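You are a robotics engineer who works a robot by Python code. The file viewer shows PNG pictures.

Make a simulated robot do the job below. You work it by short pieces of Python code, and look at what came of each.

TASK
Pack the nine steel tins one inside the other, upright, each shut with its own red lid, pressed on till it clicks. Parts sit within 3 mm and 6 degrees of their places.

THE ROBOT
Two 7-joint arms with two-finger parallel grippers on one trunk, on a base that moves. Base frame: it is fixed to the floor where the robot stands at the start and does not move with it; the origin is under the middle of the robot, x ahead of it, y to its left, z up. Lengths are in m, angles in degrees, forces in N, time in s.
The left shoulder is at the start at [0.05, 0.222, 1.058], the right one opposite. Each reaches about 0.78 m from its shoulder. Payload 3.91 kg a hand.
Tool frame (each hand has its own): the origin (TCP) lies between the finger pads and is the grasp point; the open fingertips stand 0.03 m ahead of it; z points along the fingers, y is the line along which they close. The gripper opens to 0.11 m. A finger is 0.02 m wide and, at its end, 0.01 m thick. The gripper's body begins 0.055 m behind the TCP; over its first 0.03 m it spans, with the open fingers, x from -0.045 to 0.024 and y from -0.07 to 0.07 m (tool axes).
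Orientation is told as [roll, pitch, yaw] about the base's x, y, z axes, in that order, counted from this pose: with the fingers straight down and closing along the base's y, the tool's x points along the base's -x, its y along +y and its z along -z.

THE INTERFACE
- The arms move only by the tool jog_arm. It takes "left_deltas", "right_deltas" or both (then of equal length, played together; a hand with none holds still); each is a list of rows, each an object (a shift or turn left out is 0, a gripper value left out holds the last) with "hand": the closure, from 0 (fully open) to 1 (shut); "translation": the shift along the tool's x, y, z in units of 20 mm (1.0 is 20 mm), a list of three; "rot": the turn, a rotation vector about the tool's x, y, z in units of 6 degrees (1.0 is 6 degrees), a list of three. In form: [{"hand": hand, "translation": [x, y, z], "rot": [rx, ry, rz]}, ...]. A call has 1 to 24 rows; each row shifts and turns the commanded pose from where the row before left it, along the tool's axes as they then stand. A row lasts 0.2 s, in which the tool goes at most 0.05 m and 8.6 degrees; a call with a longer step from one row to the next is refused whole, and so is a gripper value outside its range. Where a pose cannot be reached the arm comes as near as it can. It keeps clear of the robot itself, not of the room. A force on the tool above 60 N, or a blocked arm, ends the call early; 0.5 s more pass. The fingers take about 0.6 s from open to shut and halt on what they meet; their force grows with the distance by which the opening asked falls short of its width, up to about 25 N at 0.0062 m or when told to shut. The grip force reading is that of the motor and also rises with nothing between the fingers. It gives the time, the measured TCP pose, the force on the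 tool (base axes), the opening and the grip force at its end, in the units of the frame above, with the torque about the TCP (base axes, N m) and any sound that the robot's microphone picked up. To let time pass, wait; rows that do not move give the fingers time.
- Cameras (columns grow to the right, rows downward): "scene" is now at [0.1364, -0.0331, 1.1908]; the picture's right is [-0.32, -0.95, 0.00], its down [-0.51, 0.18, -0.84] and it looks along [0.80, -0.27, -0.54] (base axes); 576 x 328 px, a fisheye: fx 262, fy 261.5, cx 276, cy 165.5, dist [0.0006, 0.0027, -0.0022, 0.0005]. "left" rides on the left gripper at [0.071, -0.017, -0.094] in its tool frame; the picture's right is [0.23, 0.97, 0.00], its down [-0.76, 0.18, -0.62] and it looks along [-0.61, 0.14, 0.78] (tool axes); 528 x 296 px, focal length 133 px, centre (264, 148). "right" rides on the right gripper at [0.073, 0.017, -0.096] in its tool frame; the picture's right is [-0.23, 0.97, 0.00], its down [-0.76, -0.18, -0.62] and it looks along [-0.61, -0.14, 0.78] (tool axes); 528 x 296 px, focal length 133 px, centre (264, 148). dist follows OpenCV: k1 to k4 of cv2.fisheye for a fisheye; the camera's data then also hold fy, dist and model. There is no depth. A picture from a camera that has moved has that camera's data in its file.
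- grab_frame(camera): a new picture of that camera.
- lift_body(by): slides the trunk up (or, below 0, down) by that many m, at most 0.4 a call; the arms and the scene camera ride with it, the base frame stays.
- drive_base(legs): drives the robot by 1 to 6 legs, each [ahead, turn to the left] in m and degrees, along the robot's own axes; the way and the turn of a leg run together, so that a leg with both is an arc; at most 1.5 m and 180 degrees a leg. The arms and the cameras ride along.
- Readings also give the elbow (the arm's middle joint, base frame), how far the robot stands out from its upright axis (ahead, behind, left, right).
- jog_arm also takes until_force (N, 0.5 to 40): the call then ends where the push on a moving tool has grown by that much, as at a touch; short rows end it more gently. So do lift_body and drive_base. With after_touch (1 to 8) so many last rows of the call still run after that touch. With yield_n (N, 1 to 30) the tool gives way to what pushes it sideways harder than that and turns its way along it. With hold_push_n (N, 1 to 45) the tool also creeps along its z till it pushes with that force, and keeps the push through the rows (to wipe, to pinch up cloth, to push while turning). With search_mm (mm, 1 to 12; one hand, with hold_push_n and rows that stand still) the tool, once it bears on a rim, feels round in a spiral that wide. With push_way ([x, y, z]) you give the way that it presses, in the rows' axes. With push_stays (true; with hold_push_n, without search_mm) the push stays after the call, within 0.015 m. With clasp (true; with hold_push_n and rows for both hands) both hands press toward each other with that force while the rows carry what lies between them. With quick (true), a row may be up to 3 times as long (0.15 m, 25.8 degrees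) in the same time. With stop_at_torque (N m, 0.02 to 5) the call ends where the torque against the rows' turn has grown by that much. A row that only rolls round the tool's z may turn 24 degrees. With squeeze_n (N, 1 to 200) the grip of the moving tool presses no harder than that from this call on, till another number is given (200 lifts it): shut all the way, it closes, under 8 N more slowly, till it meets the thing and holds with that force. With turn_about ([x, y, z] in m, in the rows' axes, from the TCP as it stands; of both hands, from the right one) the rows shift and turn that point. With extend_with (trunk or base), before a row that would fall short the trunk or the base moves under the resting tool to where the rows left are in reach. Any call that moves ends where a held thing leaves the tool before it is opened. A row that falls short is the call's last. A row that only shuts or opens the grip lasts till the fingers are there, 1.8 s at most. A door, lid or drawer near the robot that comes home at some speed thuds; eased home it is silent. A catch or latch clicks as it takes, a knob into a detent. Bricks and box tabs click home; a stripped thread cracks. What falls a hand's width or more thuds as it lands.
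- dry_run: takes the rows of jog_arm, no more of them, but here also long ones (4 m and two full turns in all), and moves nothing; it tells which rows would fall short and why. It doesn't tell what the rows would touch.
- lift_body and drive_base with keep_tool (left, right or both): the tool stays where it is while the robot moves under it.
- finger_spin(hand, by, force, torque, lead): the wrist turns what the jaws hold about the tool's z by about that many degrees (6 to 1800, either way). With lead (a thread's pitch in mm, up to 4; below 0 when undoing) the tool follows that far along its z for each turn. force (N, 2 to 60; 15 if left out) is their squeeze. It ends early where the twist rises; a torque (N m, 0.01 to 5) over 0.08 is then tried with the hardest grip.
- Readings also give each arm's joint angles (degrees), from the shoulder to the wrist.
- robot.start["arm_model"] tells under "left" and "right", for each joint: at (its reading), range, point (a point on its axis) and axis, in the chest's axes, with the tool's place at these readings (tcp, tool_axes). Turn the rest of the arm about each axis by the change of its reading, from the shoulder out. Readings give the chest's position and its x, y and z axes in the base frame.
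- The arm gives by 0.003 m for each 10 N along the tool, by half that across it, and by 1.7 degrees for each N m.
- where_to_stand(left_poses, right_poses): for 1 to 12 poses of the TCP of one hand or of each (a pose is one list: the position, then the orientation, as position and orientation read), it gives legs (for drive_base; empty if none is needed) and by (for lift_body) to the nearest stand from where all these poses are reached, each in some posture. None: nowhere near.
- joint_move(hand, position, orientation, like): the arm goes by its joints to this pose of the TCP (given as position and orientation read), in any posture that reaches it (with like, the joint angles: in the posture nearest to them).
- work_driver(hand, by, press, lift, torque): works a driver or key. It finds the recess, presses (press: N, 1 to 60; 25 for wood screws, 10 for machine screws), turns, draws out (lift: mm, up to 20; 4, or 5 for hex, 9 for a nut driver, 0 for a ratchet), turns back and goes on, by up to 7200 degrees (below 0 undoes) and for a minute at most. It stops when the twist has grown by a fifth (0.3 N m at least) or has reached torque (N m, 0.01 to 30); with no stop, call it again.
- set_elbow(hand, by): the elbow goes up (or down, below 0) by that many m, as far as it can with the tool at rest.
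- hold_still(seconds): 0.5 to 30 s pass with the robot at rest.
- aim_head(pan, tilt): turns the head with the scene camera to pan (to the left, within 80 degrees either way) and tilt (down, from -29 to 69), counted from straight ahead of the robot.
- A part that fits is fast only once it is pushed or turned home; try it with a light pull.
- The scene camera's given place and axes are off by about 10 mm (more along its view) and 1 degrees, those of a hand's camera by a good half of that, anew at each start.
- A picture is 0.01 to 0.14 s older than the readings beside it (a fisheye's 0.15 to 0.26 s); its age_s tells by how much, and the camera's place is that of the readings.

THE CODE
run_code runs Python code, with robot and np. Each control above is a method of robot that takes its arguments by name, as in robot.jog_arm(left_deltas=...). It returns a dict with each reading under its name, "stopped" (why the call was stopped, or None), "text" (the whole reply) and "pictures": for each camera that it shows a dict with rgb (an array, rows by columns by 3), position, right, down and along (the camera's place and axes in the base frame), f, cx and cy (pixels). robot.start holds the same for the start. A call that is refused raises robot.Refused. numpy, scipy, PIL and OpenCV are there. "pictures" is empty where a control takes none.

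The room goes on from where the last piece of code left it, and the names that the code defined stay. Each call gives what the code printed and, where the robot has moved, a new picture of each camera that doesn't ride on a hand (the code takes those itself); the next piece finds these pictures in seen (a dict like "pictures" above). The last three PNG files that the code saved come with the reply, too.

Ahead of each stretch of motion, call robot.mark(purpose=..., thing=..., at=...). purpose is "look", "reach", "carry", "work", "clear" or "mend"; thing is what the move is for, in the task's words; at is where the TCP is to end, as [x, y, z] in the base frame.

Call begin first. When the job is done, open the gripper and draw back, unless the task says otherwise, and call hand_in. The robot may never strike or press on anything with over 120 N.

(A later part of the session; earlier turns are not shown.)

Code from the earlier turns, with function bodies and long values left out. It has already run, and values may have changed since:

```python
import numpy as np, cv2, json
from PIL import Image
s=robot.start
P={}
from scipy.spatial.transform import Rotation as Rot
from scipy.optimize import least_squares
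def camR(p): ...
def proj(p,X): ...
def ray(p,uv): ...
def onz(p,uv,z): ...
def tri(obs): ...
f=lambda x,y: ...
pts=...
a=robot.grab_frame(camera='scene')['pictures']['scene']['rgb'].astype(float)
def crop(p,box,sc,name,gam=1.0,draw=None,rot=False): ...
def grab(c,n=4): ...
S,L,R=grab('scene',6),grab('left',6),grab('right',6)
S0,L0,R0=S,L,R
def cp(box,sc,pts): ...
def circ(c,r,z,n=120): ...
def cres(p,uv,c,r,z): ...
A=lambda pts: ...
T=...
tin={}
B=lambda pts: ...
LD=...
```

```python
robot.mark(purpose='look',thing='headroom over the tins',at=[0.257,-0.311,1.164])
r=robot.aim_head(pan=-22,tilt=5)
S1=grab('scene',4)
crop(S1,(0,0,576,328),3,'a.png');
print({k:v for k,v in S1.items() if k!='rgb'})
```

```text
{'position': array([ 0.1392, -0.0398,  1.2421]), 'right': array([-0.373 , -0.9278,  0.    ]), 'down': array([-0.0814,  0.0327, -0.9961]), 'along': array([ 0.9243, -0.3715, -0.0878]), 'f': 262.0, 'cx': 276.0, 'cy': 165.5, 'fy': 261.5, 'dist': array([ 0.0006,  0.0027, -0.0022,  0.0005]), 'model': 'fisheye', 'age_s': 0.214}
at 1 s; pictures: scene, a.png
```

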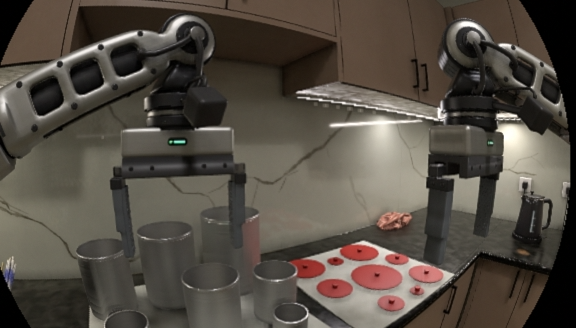

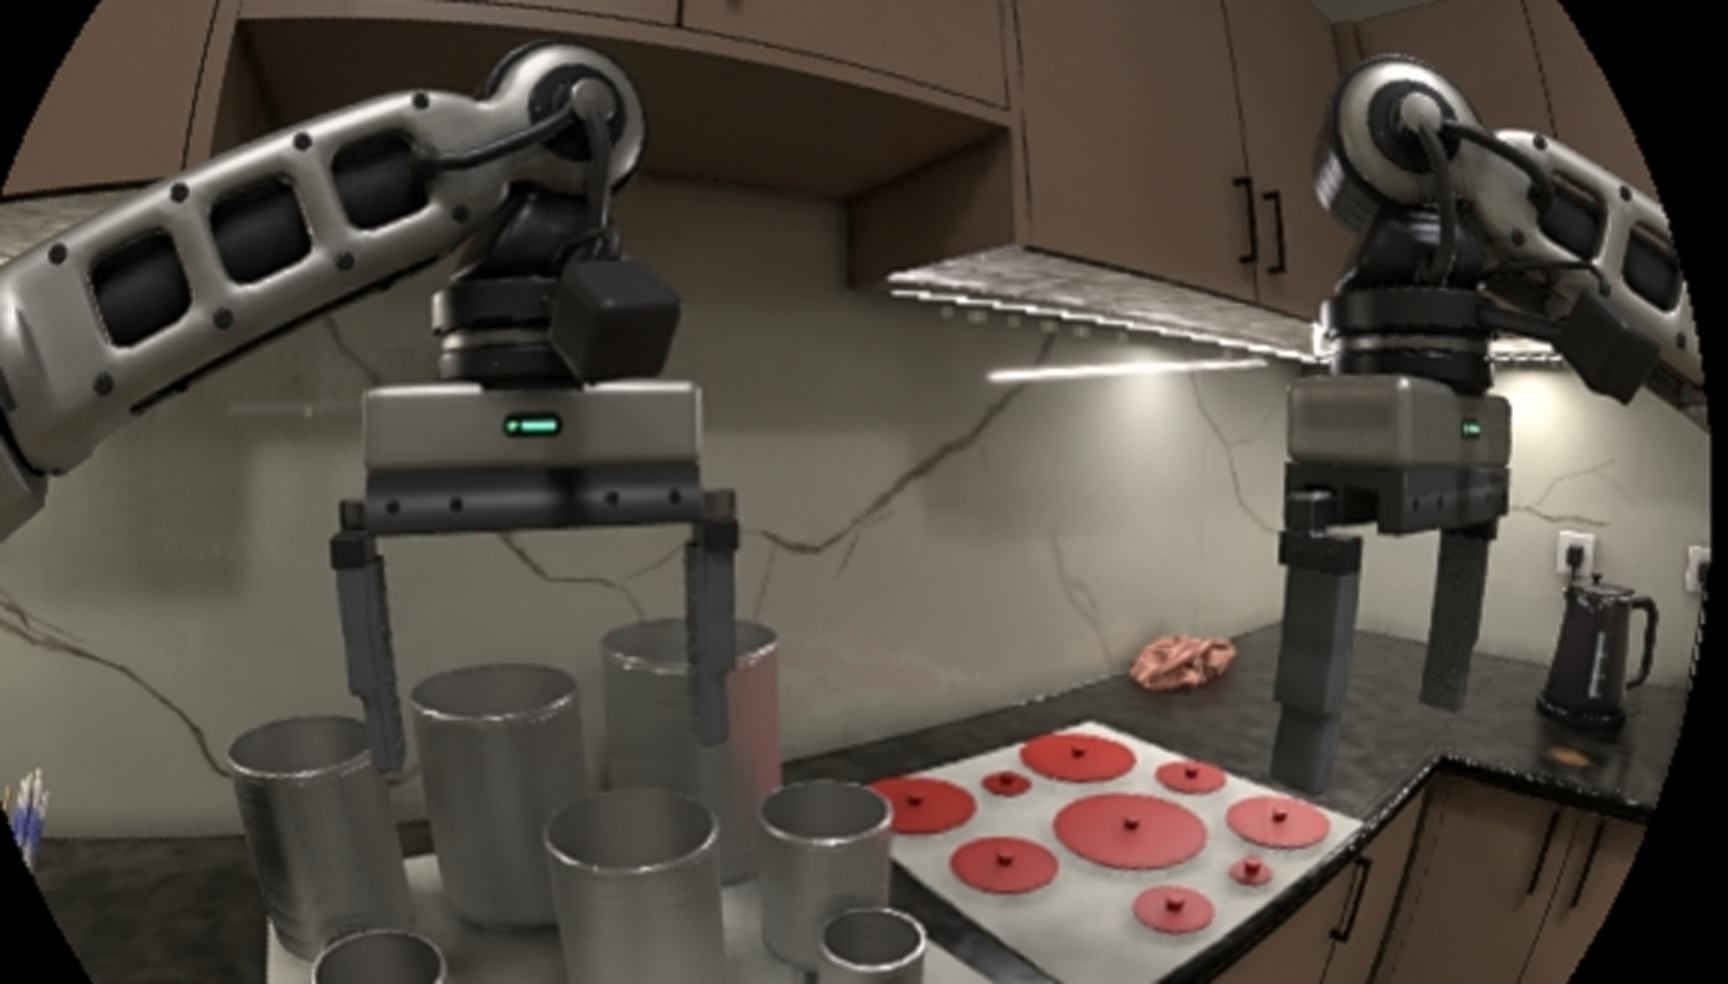

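```python
print('wall base',onz(S1,[f(800,762),f(1000,712),f(1280,624),f(100,838)],0.8))
print('wall base S0',onz(S0,[f(830,352),f(1100,313),f(1335,283),f(100,530),f(260,480)],0.8))
print('wall base L',onz(L0,[f(150,537),f(400,545),f(1310,611)],0.8))
print('edge L',onz(L0,[f(20,120),f(430,172),f(760,212),f(1200,268),f(1570,315)],0.8))
print('edge R',onz(R0,[f(355,510),f(700,395),f(960,325),f(1400,175),f(10,278)],0.8))
print('edge S',onz(S0,[f(1472,460),f(1160,640),f(700,850),f(400,935),f(1690,620)],0.8))
print('stool', tri([(S0,f(1416,790)),(R0,f(497,282))]), )
print(onz(R0,[f(388,232),f(492,175),f(600,325),f(500,363)],0.45), onz(R0,[f(605,118),f(685,265)],0))
print('wheels',onz(R0,[f(900,110),f(1060,68),f(830,22)],0.03),onz(L0,[f(925,75),f(775,20)],0.03))
print('kick',onz(R0,[f(690,292),f(830,240),f(1000,177)],0.1),onz(L0,[f(540,143),f(870,192)],0.1))
print('handles',tri([(S0,f(926,822)),(L0,f(652,188)),(R0,f(888,311))]),tri([(S0,f(770,890)),(L0,f(755,202)),(R0,f(976,284))]))
print('holder',onz(L0,[f(1080,395),f(1045,460)],0.8))
```

```text
wall base [[ 1.0615 -0.3679  0.8   ]
 [ 1.1124 -0.7213  0.8   ]
 [ 1.2315 -1.6301  0.8   ]
 [ 0.9469  0.5443  0.8   ]]
wall base S0 [[ 1.0501 -0.3474  0.8   ]
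 [ 1.0925 -0.82    0.8   ]
 [ 1.1971 -1.6115  0.8   ]
 [ 0.9315  0.6287  0.8   ]
 [ 0.9669  0.3894  0.8   ]]
wall base L [[ 1.1514 -1.0381  0.8   ]
 [ 1.0734 -0.6113  0.8   ]
 [ 0.8712  1.2268  0.8   ]]
edge L [[ 0.4831 -0.7168  0.8   ]
 [ 0.4417 -0.3765  0.8   ]
 [ 0.4026 -0.0682  0.8   ]
 [ 0.3457  0.4005  0.8   ]
 [ 0.2901  0.8578  0.8   ]]
edge R [[ 0.5099 -1.1297  0.8   ]
 [ 0.4295 -0.4778  0.8   ]
 [ 0.4085 -0.1414  0.8   ]
 [ 0.3511  0.2647  0.8   ]
 [ 0.1159 -1.165   0.8   ]]
edge S [[ 0.5237 -1.0703  0.8   ]
 [ 0.4416 -0.4034  0.8   ]
 [ 0.3858 -0.041   0.8   ]
 [ 0.364   0.141   0.8   ]
 [ 0.1447 -1.0829  0.8   ]]
stool (array([ 0.2971, -0.9034,  0.4536]), [array([2.9, 1.8]), array([2.4, 2.2])])
[[ 0.1624 -1.0452  0.45  ]
 [ 0.1305 -0.8018  0.45  ]
 [ 0.4076 -0.76    0.45  ]
 [ 0.4362 -1.0226  0.45  ]] [[ 0.062  -0.7367  0.    ]
 [ 0.4218 -0.6784  0.    ]]
wheels [[ 0.2094 -0.04    0.03  ]
 [ 0.2177  0.315   0.03  ]
 [ 0.03   -0.1765  0.03  ]] [[ 0.1724  0.2152  0.03  ]
 [ 0.1661 -0.1312  0.03  ]]
kick [[ 0.4738 -0.6621  0.1   ]
 [ 0.4317 -0.2511  0.1   ]
 [ 0.3884  0.1734  0.1   ]] [[ 0.4922 -0.615   0.1   ]
 [ 0.408   0.1593  0.1   ]]
handles (array([ 0.423 , -0.2058,  0.6894]), [array([-0.6,  1.9]), array([-0.9, -0.9]), array([0.3, 1.3])]) (array([ 0.4113, -0.0821,  0.6826]), [array([-0.4,  0.7]), array([-0.4, -0.3]), array([0.1, 0.4])])
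holder [[0.513  0.3806 0.8   ]
 [0.6233 0.4048 0.8   ]]
at 1 s; pictures: none, as the robot has not moved
```

```python
an=np.radians(6.6); nrm=np.array([np.cos(an),np.sin(an),0]); tng=np.array([-np.sin(an),np.cos(an),0])
def onpl(p,uv,dd):
    d=ray(p,uv); t=(dd-p['position']@nrm)/(d@nrm); return p['position']+d*t[:,None]
W=1.005
print('back',onpl(S1,[f(848,288),f(848,200),f(650,176)],W))
for dep in (.30,.33,.36):
    print(dep,onpl(S1,[f(1022,243),f(1012,125),f(240,18),f(185,170),f(1250,300),f(1240,180),f(1240,262)],W-dep))
def wts(side,poses):
    r=robot.where_to_stand(**{side+'_poses':poses}); return {k:v for k,v in r.items() if k not in('pictures',)}
for nm,ps in {'lid2':[[.853,-.555,.85,0,0,0]],'lid8':[[.874,-.684,.85,0,0,0]],'tin9':[[.87,-.187,1.06,0,0,0],[.87,-.187,1.29,0,0,0]],'1':[[.54,-.64,.85,0,0,0],[.51,-.04,.87,0,0,0],[.68,.13,.9,0,0,0]]}.items():
    print(nm,wts('right',ps))
```

```text
back [[ 1.0622 -0.4364  1.4246]
 [ 1.0622 -0.4368  1.544 ]
 [ 1.0317 -0.173   1.5422]]
0.3 [[ 0.7673 -0.4974  1.4293]
 [ 0.7665 -0.4909  1.5555]
 [ 0.6858  0.2069  1.5599]
 [ 0.6833  0.2278  1.4374]
 [ 0.817  -0.9273  1.4278]
 [ 0.8164 -0.9225  1.599 ]
 [ 0.8144 -0.9053  1.4772]]
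0.33 [[ 0.7343 -0.4734  1.4195]
 [ 0.7336 -0.4672  1.5391]
 [ 0.6571  0.1939  1.5432]
 [ 0.6548  0.2137  1.4271]
 [ 0.7814 -0.8807  1.418 ]
 [ 0.7809 -0.8761  1.5803]
 [ 0.779  -0.8598  1.4648]]
0.36 [[ 0.7013 -0.4493  1.4097]
 [ 0.7006 -0.4435  1.5226]
 [ 0.6284  0.181   1.5265]
 [ 0.6262  0.1997  1.4169]
 [ 0.7458 -0.8341  1.4083]
 [ 0.7453 -0.8298  1.5616]
 [ 0.7435 -0.8144  1.4525]]
lid2 {'stopped': None, 'text': 'legs: None\nby: None', 'legs': None, 'by': None}
lid8 {'stopped': None, 'text': 'legs: None\nby: None', 'legs': None, 'by': None}
tin9 {'stopped': None, 'text': 'legs: None\nby: None', 'legs': None, 'by': None}
1 {'stopped': None, 'text': 'legs: [[0.0, -63.4], [0.1677, 0.0], [0.0, 123.4]]\nby: 0.0', 'legs': [[0.0, -63.4], [0.1677, 0.0], [0.0, 123.4]], 'by': 0.0}
at 1 s; pictures: scene
```

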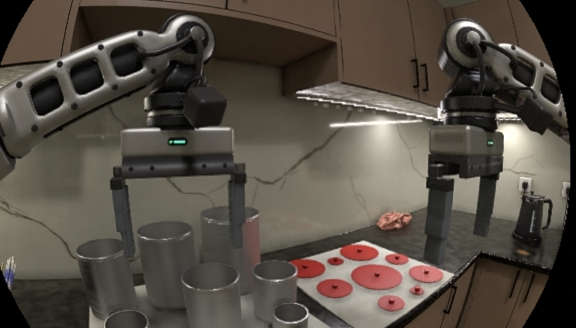

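```python
print(tri([(L0,f(925,75)),(R0,f(1060,68))]),tri([(L0,f(775,20)),(R0,f(900,110))]))
robot.mark(purpose='look',thing='floor room for the base by the counter',at=[0.257,-0.311,1.164])
r=robot.aim_head(pan=-40,tilt=62)
S2=grab('scene',4)
crop(S2,(0,0,576,328),3,'a.png',0.7);
print({k:v for k,v in S2.items() if k!='rgb'})
crop(R0,(200,0,400,100),6,'b.png',0.6);
```

```text
(array([0.2128, 0.1436, 0.3713]), [array([ 0.8, -0.9]), array([-0.7,  1.3])]) (array([ 0.2064, -0.1081,  0.352 ]), [array([ 0.5, -0.8]), array([-0.3,  0.9])])
{'position': array([ 0.0948, -0.046 ,  1.1455]), 'right': array([-0.643 , -0.7659,  0.    ]), 'down': array([-0.6757,  0.5673, -0.4708]), 'along': array([ 0.3606, -0.3027, -0.8823]), 'f': 262.0, 'cx': 276.0, 'cy': 165.5, 'fy': 261.5, 'dist': array([ 0.0006,  0.0027, -0.0022,  0.0005]), 'model': 'fisheye', 'age_s': 0.239}
at 3 s; pictures: scene, a.png, b.png
```

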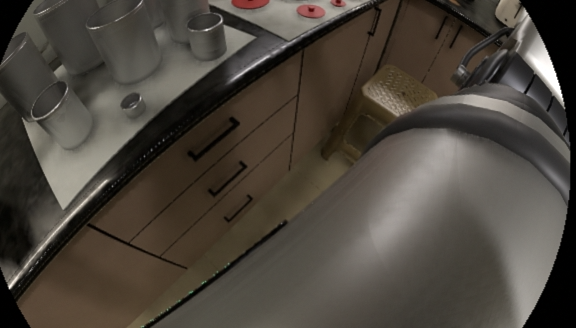

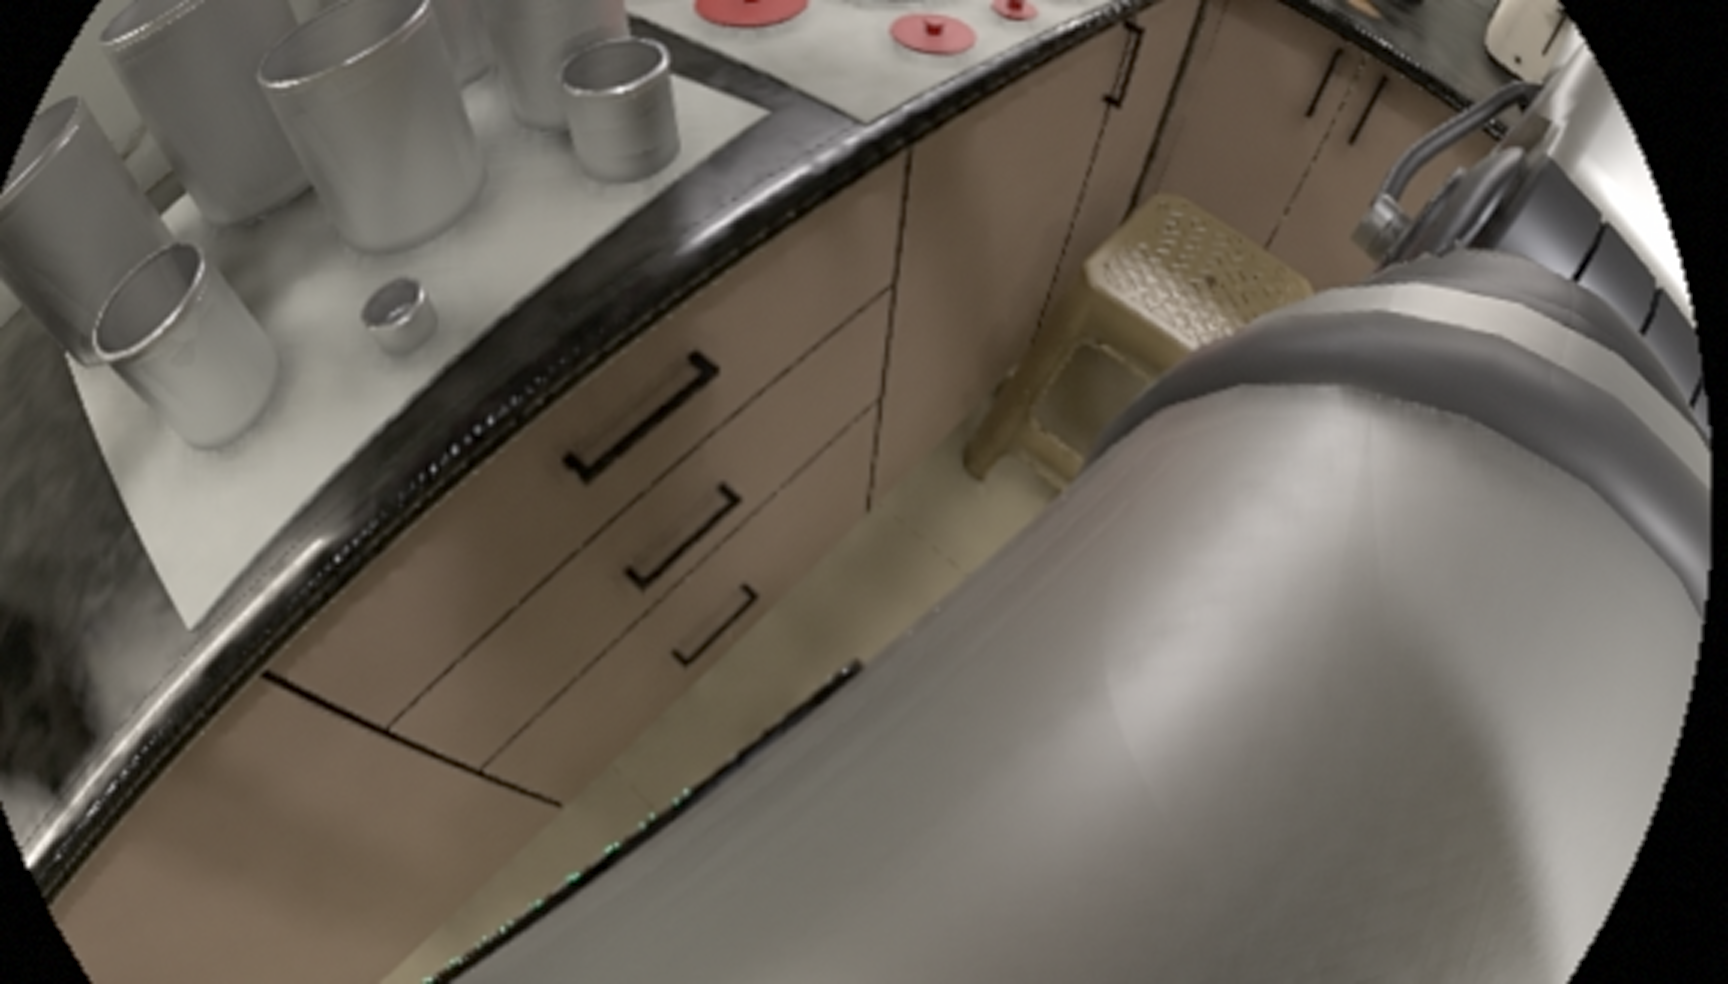

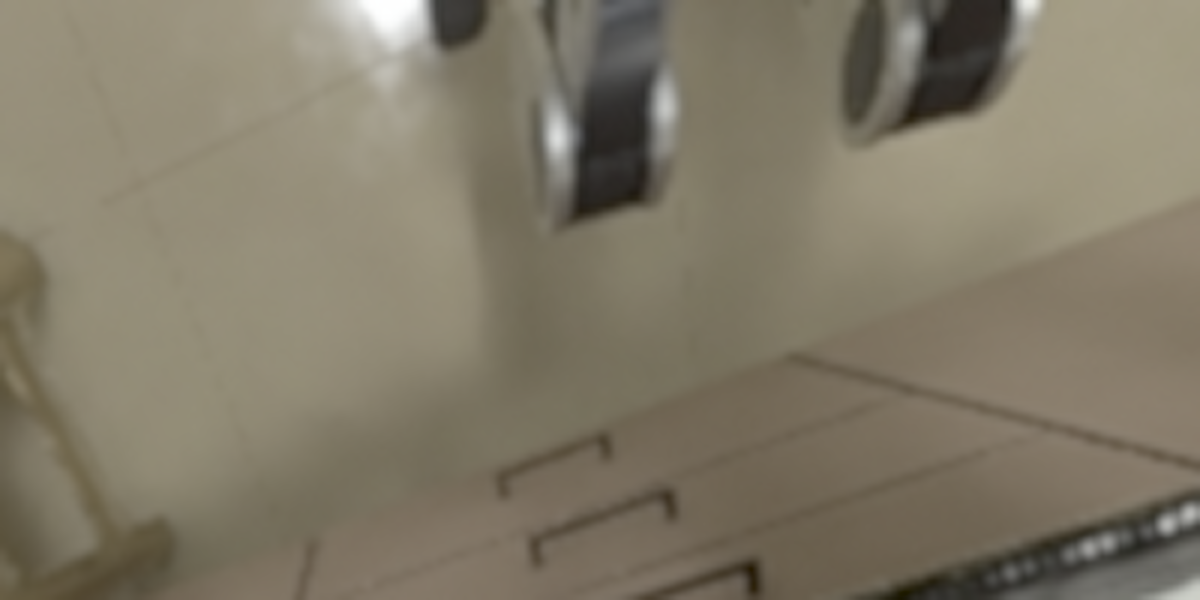

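```python
AM=robot.start['arm_model']['right']
q0=np.array(AM['at']); AX=np.array(AM['axis']);AX/=np.linalg.norm(AX,axis=1,keepdims=True); PT=np.array(AM['point']); RNG=np.array(AM['range'])
TCP0=np.array(AM['tcp']); RT0=Rot.from_matrix(np.array(AM['tool_axes']).T).as_matrix()
def fk(q):
    Rm=np.eye(3);t=np.zeros(3);pts=[]
    for i in range(7):
        pts.append(Rm@PT[i]+t)
        Ri=Rot.from_rotvec(AX[i]*np.radians(q[i]-q0[i])).as_matrix()
        t=t+Rm@(PT[i]-Ri@PT[i]); Rm=Rm@Ri
    return Rm@TCP0+t,Rm@RT0,np.array(pts)
print([ (a,np.linalg.norm(fk(np.r_[q0[:3],a,q0[4:]])[2][5]-PT[1]).round(4)) for a in (2,10,20,30,40,60,100,144)])
Rz=lambda a:Rot.from_euler('z',a,degrees=True).as_matrix()
RD=np.diag([-1.,1,-1])
def ori2R(o): return Rot.from_euler('xyz',o,degrees=True).as_matrix()@RD
def R2ori(Rm): return Rot.from_matrix(Rm@RD.T).as_euler('xyz',degrees=True)
def toolR(az,tilt):
    # fingers lean out along azimuth az, camera on the far side
    a=np.radians(az);t=np.radians(tilt);u=np.array([np.cos(a),np.sin(a),0]);k=np.array([0,0,1.])
    z=u*np.sin(t)-k*np.cos(t); x=u*np.cos(t)+k*np.sin(t)
    return np.stack([x,np.cross(z,x),z],1)
def ik(p,Rm,ch,hd,qi,w=0.002,qr=None):
    pl=Rz(-hd)@(p-ch);Rl=Rz(-hd)@Rm; mid=RNG.mean(1);half=(RNG[:,1]-RNG[:,0])/2
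    def res(q):
        a,b,_=fk(q); return np.r_[(a-pl)*10,Rot.from_matrix(b@Rl.T).as_rotvec()*3,w*((q-mid)/half)**3*3, w*(q-qi)/100]
    r=least_squares(res,np.clip(qi,RNG[:,0]+.1,RNG[:,1]-.1),bounds=(RNG[:,0],RNG[:,1]),x_scale=50)
    a,b,pts=fk(r.x); return r.x,np.linalg.norm(a-pl),pts@Rz(hd).T+ch
# tin 2 and 5
u=cp((150,80),8,[(1072,615),(1080,648),(1110,663),(1150,660),(1180,630),(1185,605)])
print('tin2',least_squares(lambda v:cres(L0,u,v,0.030,0.853),[.68,.12]).x)
t=T[5];r=least_squares(lambda v:np.r_[cres(S0,t['top'],v[:2],v[2],v[3]),cres(S0,t['bot'],v[:2],v[2]-0.001,0.80)],[.7,-.27,.055,.927]);print('tin5',r.x);tin[5]=r.x
for k in (4,6): print(k,tin[k])
u=cp((150,80),8,[(1030,520),(1070,455),(1160,432),(1230,460),(1240,545),(1190,590),(1120,603),(1050,580)])
print('tin4 L',least_squares(lambda v:cres(L0,u,v,0.046,0.902),[.57,.1]).x)
print(robot.dry_run(right_deltas=[{'translation':[-5,0,0]}]))
```

```text
[(2, np.float64(0.5863)), (10, np.float64(0.5869)), (20, np.float64(0.5837)), (30, np.float64(0.5761)), (40, np.float64(0.564)), (60, np.float64(0.5272)), (100, np.float64(0.4072)), (144, np.float64(0.2192))]
tin2 [0.6638 0.1385]
tin5 [ 0.6742 -0.2496  0.0554  0.9303]
4 [0.5755 0.1001 0.0484 0.9012]
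6 [ 0.6532 -0.0893  0.0654  0.9543]
tin4 L [0.5702 0.1004]
{'stopped': None, 'text': 'every row is in reach', 'every row is in reach': '', 'pictures': {}}
at 3 s; pictures: scene
```

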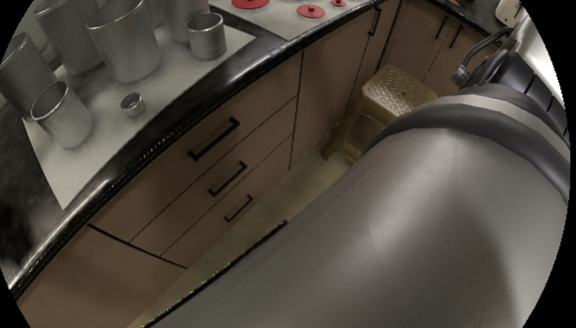

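```python
def corr(p,e):
    q=dict(p);C=camR(p); q['position']=p['position']+C@e[:3]; C2=C@Rot.from_rotvec(e[3:]).as_matrix()
    q['right'],q['down'],q['along']=C2[:,0],C2[:,1],C2[:,2]; return q
def samp(im,uv):
    from scipy.ndimage import map_coordinates
    return map_coordinates(im,[uv[...,1],uv[...,0]],order=1,mode='nearest')
def red(p):
    a=p['rgb'].astype(np.float32); return a[...,0]-(a[...,1]+a[...,2])/2
def lidedge(p,c,r,z,w=4,n=90,mask=None):
    X=circ(c,r,z,n); q=(X-p['position'])@p['along']
    if q.min()<0.02: return np.zeros((0,2))
    U=proj(p,X); Tn=np.roll(U,-1,0)-np.roll(U,1,0); N=np.c_[Tn[:,1],-Tn[:,0]];N/=np.linalg.norm(N,axis=1,keepdims=True)
    N*=np.sign(((U-U.mean(0))*N).sum(1))[:,None]
    s=np.arange(-w-2,w+2.01,.25); G=U[:,None]+N[:,None]*s[None,:,None]
    a=p['rgb'].astype(np.float32); rd=samp(red(p),G); lum=samp(a.mean(2),G); H,Wd=a.shape[:2]; out=[]
    for i in range(n):
        if not(3<U[i,0]<Wd-4 and 3<U[i,1]<H-4): continue
        g=-np.gradient(cv2.GaussianBlur(rd[i][None],(0,0),2)[0]); j=8+np.argmax(g[8:-8])
        hi,lo=rd[i,j-8],rd[i,j+8]
        if hi<28 or lo>0.35*hi or lum[i,j+8]<60: continue
        m=(hi+lo)/2; k=j-8+np.argmax(rd[i,j-8:j+9]<m)
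        ss=s[k-1]+.25*(rd[i,k-1]-m)/(rd[i,k-1]-rd[i,k]+1e-9)
        uv=U[i]+N[i]*ss
        if mask is not None and mask[int(np.clip(uv[1],0,H-1)),int(np.clip(uv[0],0,Wd-1))]: continue
        out.append(uv)
    return np.array(out).reshape(-1,2)
lid={1:[.5391,-.6415],2:[.8527,-.5553],3:[.5425,-.5341],4:[.7379,-.76],5:[.6974,-.4482],6:[.5907,-.7554],7:[.852,-.423],8:[.874,-.6843],9:[.6847,-.6066]}
IM={'S0':(S0,'s'),'S1':(S1,'s'),'S2':(S2,'s'),'L0':(L0,'l'),'R0':(R0,'r')}
PTS={'A_fr':dict(S0=f(1037,586),L0=f(489,272),R0=f(807,431),S2=f(771,110)),
'A_fl':dict(S0=f(346,866),L0=f(980,287),R0=f(1273,267),S2=f(190,630)),
'B_fl':dict(S0=f(1123,615),L0=f(427,198),R0=f(766,405),S2=f(866,123)),
'B_br':dict(S0=f(1134,339),L0=f(238,486),S1=f(1092,721)),
'B_fr':dict(S0=f(1391,487),S1=f(1362,824)),
'h1':dict(S0=f(926,822),L0=f(652,188),R0=f(888,311),S2=f(712,372)),
'h2':dict(S0=f(770,890),L0=f(755,202),R0=f(976,284),S2=f(585,476)),
'h3':dict(L0=f(714,164),R0=f(851,237),S2=f(754,596)),
'h4':dict(L0=f(771,172),R0=f(902,219),S2=f(684,662))}
TO=[]
for k,t in T.items(): TO+= [('S0',k,'top',t['top']),('S0',k,'bot',t['bot'])]
C=lambda pts:cp((150,80),8,pts)
TO+=[('L0',2,'top',C([(1070,615),(1078,650),(1110,666),(1150,663),(1183,632),(1188,605)])),
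('L0',4,'top',C([(1024,520),(1067,450),(1160,426),(1235,455),(1246,548),(1193,595),(1120,610),(1046,585)])),
('L0',4,'bot',C([(1010,395),(1045,335),(1110,312),(1170,328),(1200,365)])),
('L0',6,'top',C([(478,615),(515,560),(580,538),(660,538),(740,565),(800,635),(805,680)])),
('L0',6,'bot',C([(595,378),(640,345),(700,337),(770,362),(818,420)])),
('L0',3,'top',C([(198,270),(220,212),(280,190),(350,212),(400,268),(230,330),(290,375)])),
('L0',3,'bot',C([(320,138),(370,128),(425,152),(468,210)])),
('L0',1,'top',C([(807,235),(825,200),(860,191),(897,210),(908,245),(890,280),(855,291),(820,272)]))]
tin={k:np.array(v[:2]) for k,v in tin.items()}; tin[2]=np.array([.6638,.1385])
def unpack(v):
    d=dict(s=v[0:6],l=v[6:12],r=v[12:18],zt=v[18],r0=v[19],dr=v[20],h0=v[21],dh=v[22],lr0=v[23],lz=v[24])
    d['tin']={k:v[25+2*(k-1):27+2*(k-1)] for k in range(1,10)}; d['lid']={k:v[43+2*(k-1):45+2*(k-1)] for k in range(1,10)}
    d['pt']={k:v[61+3*i:64+3*i] for i,k in enumerate(PTS)}; return d
v=np.r_[np.zeros(18),.8,.023,.008,.028,.025,.023,.009,np.ravel([tin[k] for k in range(1,10)]),np.ravel([lid[k] for k in range(1,10)]),np.ravel([tri([(IM[n][0],u) for n,u in o.items()])[0] for o in PTS.values()])]
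def res(v,LO):
    d=unpack(v); cam={n:corr(p,d[c]) for n,(p,c) in IM.items()}; out=[]
    out+=[d['s'][:3]/.007,d['s'][3:]/.012,d['l'][:3]/.004,d['l'][3:]/.007,d['r'][:3]/.004,d['r'][3:]/.007]
    for k,o in PTS.items():
        for n,u in o.items(): out.append((proj(cam[n],d['pt'][k])[0]-u)/.6)
        if k[0] in 'AB': out.append([(d['pt'][k][2]-d['zt'])/.0005])
    for n,k,w,u in TO:
        out.append(cres(cam[n],u,d['tin'][k],d['r0']+d['dr']*(k-1)-(.001 if w=='bot' else 0),d['zt']+(d['h0']+d['dh']*(k-1) if w=='top' else 0))/.7)
    for n,k,u in LO: out.append(cres(cam[n],u,d['lid'][k],d['lr0']+d['dr']*(k-1),d['zt']+d['lz'])/1.2)
    return np.concatenate(out)
LO=[]
for it in range(3):
    v=least_squares(res,v,args=(LO if LO else [('S0',i+1,LD[k]) for i,k in enumerate('abcdefghi')],),loss='soft_l1',x_scale=.01).x
    d=unpack(v); LO=[]
    for n,(p,c) in IM.items():
        for k in range(1,10):
            u=lidedge(corr(p,d[c]),d['lid'][k],d['lr0']+d['dr']*(k-1),d['zt']+d['lz'],w=3,n=40)
            if len(u)>5: LO.append((n,k,u))
for k,x in d.items(): print(k,x)
print(np.sqrt(np.mean(res(v,LO)**2)))
print({k:(round(x@nrm,3),round(x@tng,3)) for k,x in d['pt'].items()})
G0=d
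```

```text
s [-0.0084 -0.0009 -0.0137 -0.0039  0.0168  0.0033]
l [ 0.0004  0.0063 -0.0115  0.0077  0.0031 -0.0048]
r [-0.0016 -0.0025 -0.0007 -0.0068  0.0056 -0.0037]
zt 0.8022244781938811
r0 0.023384513433088693
dr 0.008188254878301658
h0 0.026652215172135434
dh 0.025805790878839066
lr0 0.023036263416855184
lz 0.0009771483002121973
tin {1: array([ 0.5069, -0.0332]), 2: array([0.6652, 0.144 ]), 3: array([ 0.5563, -0.24  ]), 4: array([0.5688, 0.1035]), 5: array([ 0.6691, -0.2507]), 6: array([ 0.6456, -0.0874]), 7: array([0.7857, 0.1843]), 8: array([0.8293, 0.0047]), 9: array([ 0.8585, -0.1868])}
lid {1: array([ 0.5357, -0.6637]), 2: array([ 0.8602, -0.5755]), 3: array([ 0.5399, -0.5493]), 4: array([ 0.7418, -0.7914]), 5: array([ 0.7007, -0.462 ]), 6: array([ 0.5882, -0.7816]), 7: array([ 0.8654, -0.4462]), 8: array([ 0.8796, -0.7095]), 9: array([ 0.6863, -0.6278])}
pt {'A_fr': array([ 0.525 , -0.3492,  0.8022]), 'A_fl': array([0.4135, 0.1862, 0.8022]), 'B_fl': array([ 0.4653, -0.3945,  0.8022]), 'B_br': array([ 0.9728, -0.8158,  0.8022]), 'B_fr': array([ 0.5099, -0.8567,  0.8022]), 'h1': array([ 0.4205, -0.2068,  0.6859]), 'h2': array([ 0.4078, -0.0815,  0.6825]), 'h3': array([ 0.42  , -0.2044,  0.2149]), 'h4': array([ 0.4069, -0.0821,  0.2129])}
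0.3659914517034964
{'A_fr': (np.float64(0.481), np.float64(-0.407)), 'A_fl': (np.float64(0.432), np.float64(0.137)), 'B_fl': (np.float64(0.417), np.float64(-0.445)), 'B_br': (np.float64(0.873), np.float64(-0.922)), 'B_fr': (np.float64(0.408), np.float64(-0.91)), 'h1': (np.float64(0.394), np.float64(-0.254)), 'h2': (np.float64(0.396), np.float64(-0.128)), 'h3': (np.float64(0.394), np.float64(-0.251)), 'h4': (np.float64(0.395), np.float64(-0.128))}
at 3 s; pictures: none, as the robot has not moved
```

```python
tin=dict(G0['tin']);lid=dict(G0['lid'])
Ht=lambda k:0.802+0.0267+0.0258*(k-1)
def stance(n,t,rel,z,tilts):
    b=n*nrm+t*tng; hd=rel+6.6; ch=np.array([b[0],b[1],z]); sh=ch+Rz(hd)@PT[1]
    print('base',b,hd,'shoulder',sh)
    for k in range(1,10):
        tl=tilts[k-1]; row=[]
        L_=[('lid',lid[k],.815),('tin',tin[k],Ht(k)+.01)]
        if k<9: L_+=[('up',tin[k],Ht(k+1)+Ht(k)-.802+.03),('over',tin[k+1],Ht(k+1)+Ht(k)-.802+.03),('in',tin[k+1],Ht(k)+.01)]
        for nm,xy,zz in L_:
            az=np.degrees(np.arctan2(*(xy-sh[:2])[::-1])); Rm=toolR(az,tl); p=np.r_[xy,zz]-0.03*Rm[:,2]
            q,e,pts=ik(p,Rm,ch,hd,np.array([50,70,10,60,0,60,0.]))
            print(k,nm,'az%.0f'%az,'d%.3f'%np.linalg.norm(pts[5]-sh),'e%.4f'%e,np.round(q).astype(int),'elb',pts[3].round(2),'wz%.2f'%pts[5][2])
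stance(0.07,-0.29,60,1.158,[20,25,20,30,20,42,42,42,20])
```

```text
base [ 0.1029 -0.28    0.    ] 66.6 shoulder [ 0.3267 -0.3224  1.158 ]
1 lid az-59 d0.352 e0.0000 [ -30  106 -109  114  121   43  -87] elb [ 0.6  -0.41  1.22] wz1.02
1 tin az58 d0.288 e0.0000 [ -58  128   24  129 -127   46   97] elb [ 0.6  -0.26  1.24] wz1.05
1 up az58 d0.269 e0.0000 [ -42  124   24  133 -110   52   84] elb [ 0.6  -0.3   1.27] wz1.12
1 over az54 d0.503 e0.0000 [  83   47  -86   70 -106   71   38] elb [ 0.6  -0.2   1.13] wz1.12
1 in az54 d0.514 e0.0000 [  74   45  -85   66 -110   64   38] elb [ 0.59 -0.2   1.1 ] wz1.05
2 lid az-25 d0.518 e0.0000 [ -5 105 -91  64  16  17 -12] elb [ 0.6  -0.43  1.22] wz1.01
2 tin az54 d0.492 e0.0000 [  75   48  -83   74 -115   63   43] elb [ 0.6  -0.22  1.1 ] wz1.06
2 up az54 d0.483 e0.0000 [  88   50  -85   77 -108   73   41] elb [ 0.61 -0.22  1.15] wz1.16
2 over az20 d0.219 e0.0499 [ 17 142 -44 144 -95  38  84] elb [ 0.49 -0.45  1.38] wz1.17
2 in az20 d0.219 e0.0361 [ -20  127  -39  144 -157   41  142] elb [ 0.58 -0.35  1.31] wz1.05
3 lid az-47 d0.273 e0.0000 [ -17  118 -102  133  -34  -38   54] elb [ 0.59 -0.4   1.28] wz1.02
3 tin az20 d0.219 e0.0315 [ -13  139  -41  144 -140   26  131] elb [ 0.54 -0.35  1.36] wz1.09
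3 up az20 d0.219 e0.0279 [ 49 131 -43 144 -81  72  72] elb [ 0.49 -0.54  1.29] wz1.23
3 over az60 d0.419 e0.0000 [-48 137  42  97 -77  59  49] elb [ 0.58 -0.24  1.3 ] wz1.22
3 in az60 d0.419 e0.0000 [  77   53  -84   97 -114   74   52] elb [ 0.61 -0.24  1.12] wz1.10
4 lid az-48 d0.586 e0.0395 [-58  60  55   2 -85  48   1] elb [ 0.53 -0.53  1.08] wz1.00
4 tin az60 d0.383 e0.0000 [  74   58  -80  106 -124   72   58] elb [ 0.62 -0.26  1.11] wz1.11
4 up az60 d0.392 e0.0000 [-40 133  42 104 -85  58  56] elb [ 0.58 -0.27  1.31] wz1.26
4 over az12 d0.259 e0.0000 [ 65 127 -51 135 -95  81  71] elb [ 0.5  -0.55  1.24] wz1.26
4 in az12 d0.245 e0.0000 [  52  121  -78  138 -128   58   93] elb [ 0.53 -0.52  1.25] wz1.11
5 lid az-20 d0.351 e0.0000 [ -3 123 -85 114   4 -11  -5] elb [ 0.57 -0.42  1.3 ] wz1.02
5 tin az12 d0.275 e0.0000 [  50  123  -67  132 -104   61   76] elb [ 0.52 -0.52  1.26] wz1.15
5 up az12 d0.321 e0.0000 [ 53 127 -34 122 -76  88  61] elb [ 0.5  -0.53  1.27] wz1.32
5 over az36 d0.361 e0.0000 [  5 119   8 112 -74  79  54] elb [ 0.57 -0.42  1.31] wz1.32
5 in az36 d0.321 e0.0000 [  -9  107   -3  122 -101   62   69] elb [ 0.6  -0.41  1.24] wz1.15
6 lid az-60 d0.421 e0.0003 [ 11  36 147  96 164  67 -32] elb [ 0.51 -0.37  0.93] wz0.98
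6 tin az36 d0.250 e0.0000 [  7 110 -24 137  45 -59 -85] elb [ 0.59 -0.43  1.26] wz1.13
6 up az36 d0.304 e0.0000 [ 23 117   2 125 -91  77  65] elb [ 0.56 -0.46  1.29] wz1.33
6 over az48 d0.564 e0.0000 [-58 147  49  40 -71  58  21] elb [ 0.55 -0.18  1.28] wz1.33
6 in az48 d0.537 e0.0000 [  84   46  -85   55 -117   53   36] elb [ 0.6  -0.2   1.14] wz1.13
7 lid az-13 d0.444 e0.0000 [ -3 109 -74  90  14 -23 -25] elb [ 0.59 -0.43  1.24] wz0.98
7 tin az48 d0.536 e0.0000 [  87   46  -85   56 -116   55   35] elb [ 0.6  -0.2   1.15] wz1.16
7 up az48 d0.574 e0.0059 [ -66  147   90   32 -102   73   16] elb [ 0.55 -0.16  1.26] wz1.38
7 over az33 d0.506 e0.0000 [-26 127  31  69 -83  66  36] elb [ 0.58 -0.33  1.32] wz1.38
7 in az33 d0.453 e0.0000 [ -38  120   14   87 -105   39   66] elb [ 0.6  -0.32  1.27] wz1.16
8 lid az-35 d0.557 e0.0000 [-24  90 -96  44  80  15 -51] elb [ 0.6  -0.45  1.14] wz0.98
8 tin az33 d0.453 e0.0000 [ -35  120   15   87 -102   42   61] elb [ 0.6  -0.33  1.27] wz1.18
8 up az33 d0.531 e0.0000 [-28 131  37  58 -80  72  30] elb [ 0.57 -0.31  1.33] wz1.44
8 over az14 d0.488 e0.0000 [ 11 122   5  75 -88  79  39] elb [ 0.55 -0.43  1.32] wz1.44
8 in az14 d0.402 e0.0000 [  29  111  -42  101 -113   52   67] elb [ 0.57 -0.46  1.25] wz1.18
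9 lid az-40 d0.419 e0.0000 [ -17  113 -103   97   96   24  -76] elb [ 0.59 -0.41  1.25] wz1.02
9 tin az14 d0.483 e0.0000 [  0 113 -12  77 -77  68  39] elb [ 0.59 -0.41  1.27] wz1.25
at 3 s; pictures: none, as the robot has not moved
```

```python
goal=(0.072*nrm-0.255*tng)[:2]
robot.mark(purpose='reach',thing='stand at the counter for the lids and tins',at=[0.50,-0.20,1.26])
r=robot.drive_base(legs=[[0.07,101]])
print(r['text'])
```

```text
time: 7.8
left_position: [-0.0171, 0.4461, 1.1605]
left_orientation: [0.0, 0.0, 103.1]
left_contact_force: [0.0, -0.6, -0.1]
left_ft_torque: [0.04, 0.0, -0.01]
left_finger_gap: 0.1102
left_gripper_force: 0.1
left_joint angles: [122.2, -0.3, -76.8, 60.9, -65.6, 115.1, -109.4]
left_elbow: [-0.2245, 0.294, 1.2209]
right_position: [0.2835, 0.3689, 1.1635]
right_orientation: [0.0, 0.0, 103.1]
right_contact_force: [-0.1, 0.8, -0.1]
right_ft_torque: [-0.03, -0.01, -0.01]
right_finger_gap: 0.11
right_gripper_force: 0.1
right_joint angles: [4.9, 122.0, 39.1, 109.2, -40.9, 113.1, -139.8]
right_elbow: [0.4835, 0.2017, 1.2282]
trunk travel left (down, up): [-0.3, 0.182]
robot x, y, heading: [0.0399, 0.0485, 102.9]
stands out: [0.447, 0.293, 0.293, 0.542]
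chest position: [0.0394, 0.0475, 1.0578]
chest axes: [[-0.2257, 0.9742, 0.0001], [-0.9742, -0.2257, 0.0003], [0.0003, 0.0, 1.0]]
head pan, tilt: [-40.0, 61.9]
at 8 s; pictures: scene
```

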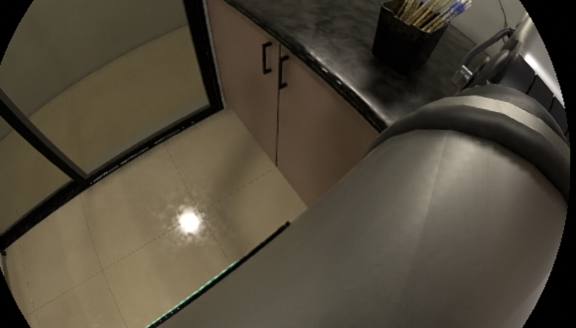

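```python
R1=grab('right',3)
r=robot.drive_base(legs=[[-0.297,-3.0],[0,-42.5]])
print(r['stopped'],r['robot x, y, heading'],r['stands out'])
b=np.array(r['robot x, y, heading'][:2]); print(b@nrm[:2],b@tng[:2])
if not r['stopped']:
    r=robot.lift_body(by=0.10)
    r=robot.aim_head(pan=-52,tilt=36)
    print(r['text'])
    S3,L3,R3=grab('scene',4),grab('left',4),grab('right',4)
    crop(S3,(0,0,576,328),3,'a.png',0.8);crop(L3,(0,0,528,296),3,'b.png',0.8);crop(R3,(0,0,528,296),3,'c.png',0.8);
```

```text
None [0.0963, -0.2465, 57.6] [0.447, 0.293, 0.293, 0.542]
0.06732978973082657 -0.25593483431296077
time: 15.2
left_position: [0.3417, 0.0802, 1.2605]
left_orientation: [0.0, 0.0, 57.8]
left_contact_force: [0.1, -0.4, -0.3]
left_ft_torque: [0.02, -0.01, -0.04]
left_finger_gap: 0.1102
left_gripper_force: 0.0
left_joint angles: [122.2, -0.3, -76.7, 60.9, -65.7, 115.2, -109.4]
left_elbow: [0.0866, 0.117, 1.3207]
right_position: [0.499, -0.19, 1.2637]
right_orientation: [-0.1, 0.0, 57.8]
right_contact_force: [0.3, -0.3, -0.9]
right_ft_torque: [0.03, 0.01, -0.01]
right_finger_gap: 0.11
right_gripper_force: 0.0
right_joint angles: [5.1, 122.0, 38.9, 109.2, -40.9, 113.1, -139.9]
right_elbow: [0.5216, -0.4495, 1.326]
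trunk travel left (down, up): [-0.4, 0.082]
robot x, y, heading: [0.0963, -0.2465, 57.6]
stands out: [0.447, 0.293, 0.293, 0.542]
chest position: [0.0967, -0.2414, 1.1568]
chest axes: [[0.5339, 0.8456, 0.0], [-0.8456, 0.5339, 0.0], [0.0, 0.0, 1.0]]
head pan, tilt: [-52.0, 36.1]
at 15 s; pictures: scene, a.png, b.png, c.png
```

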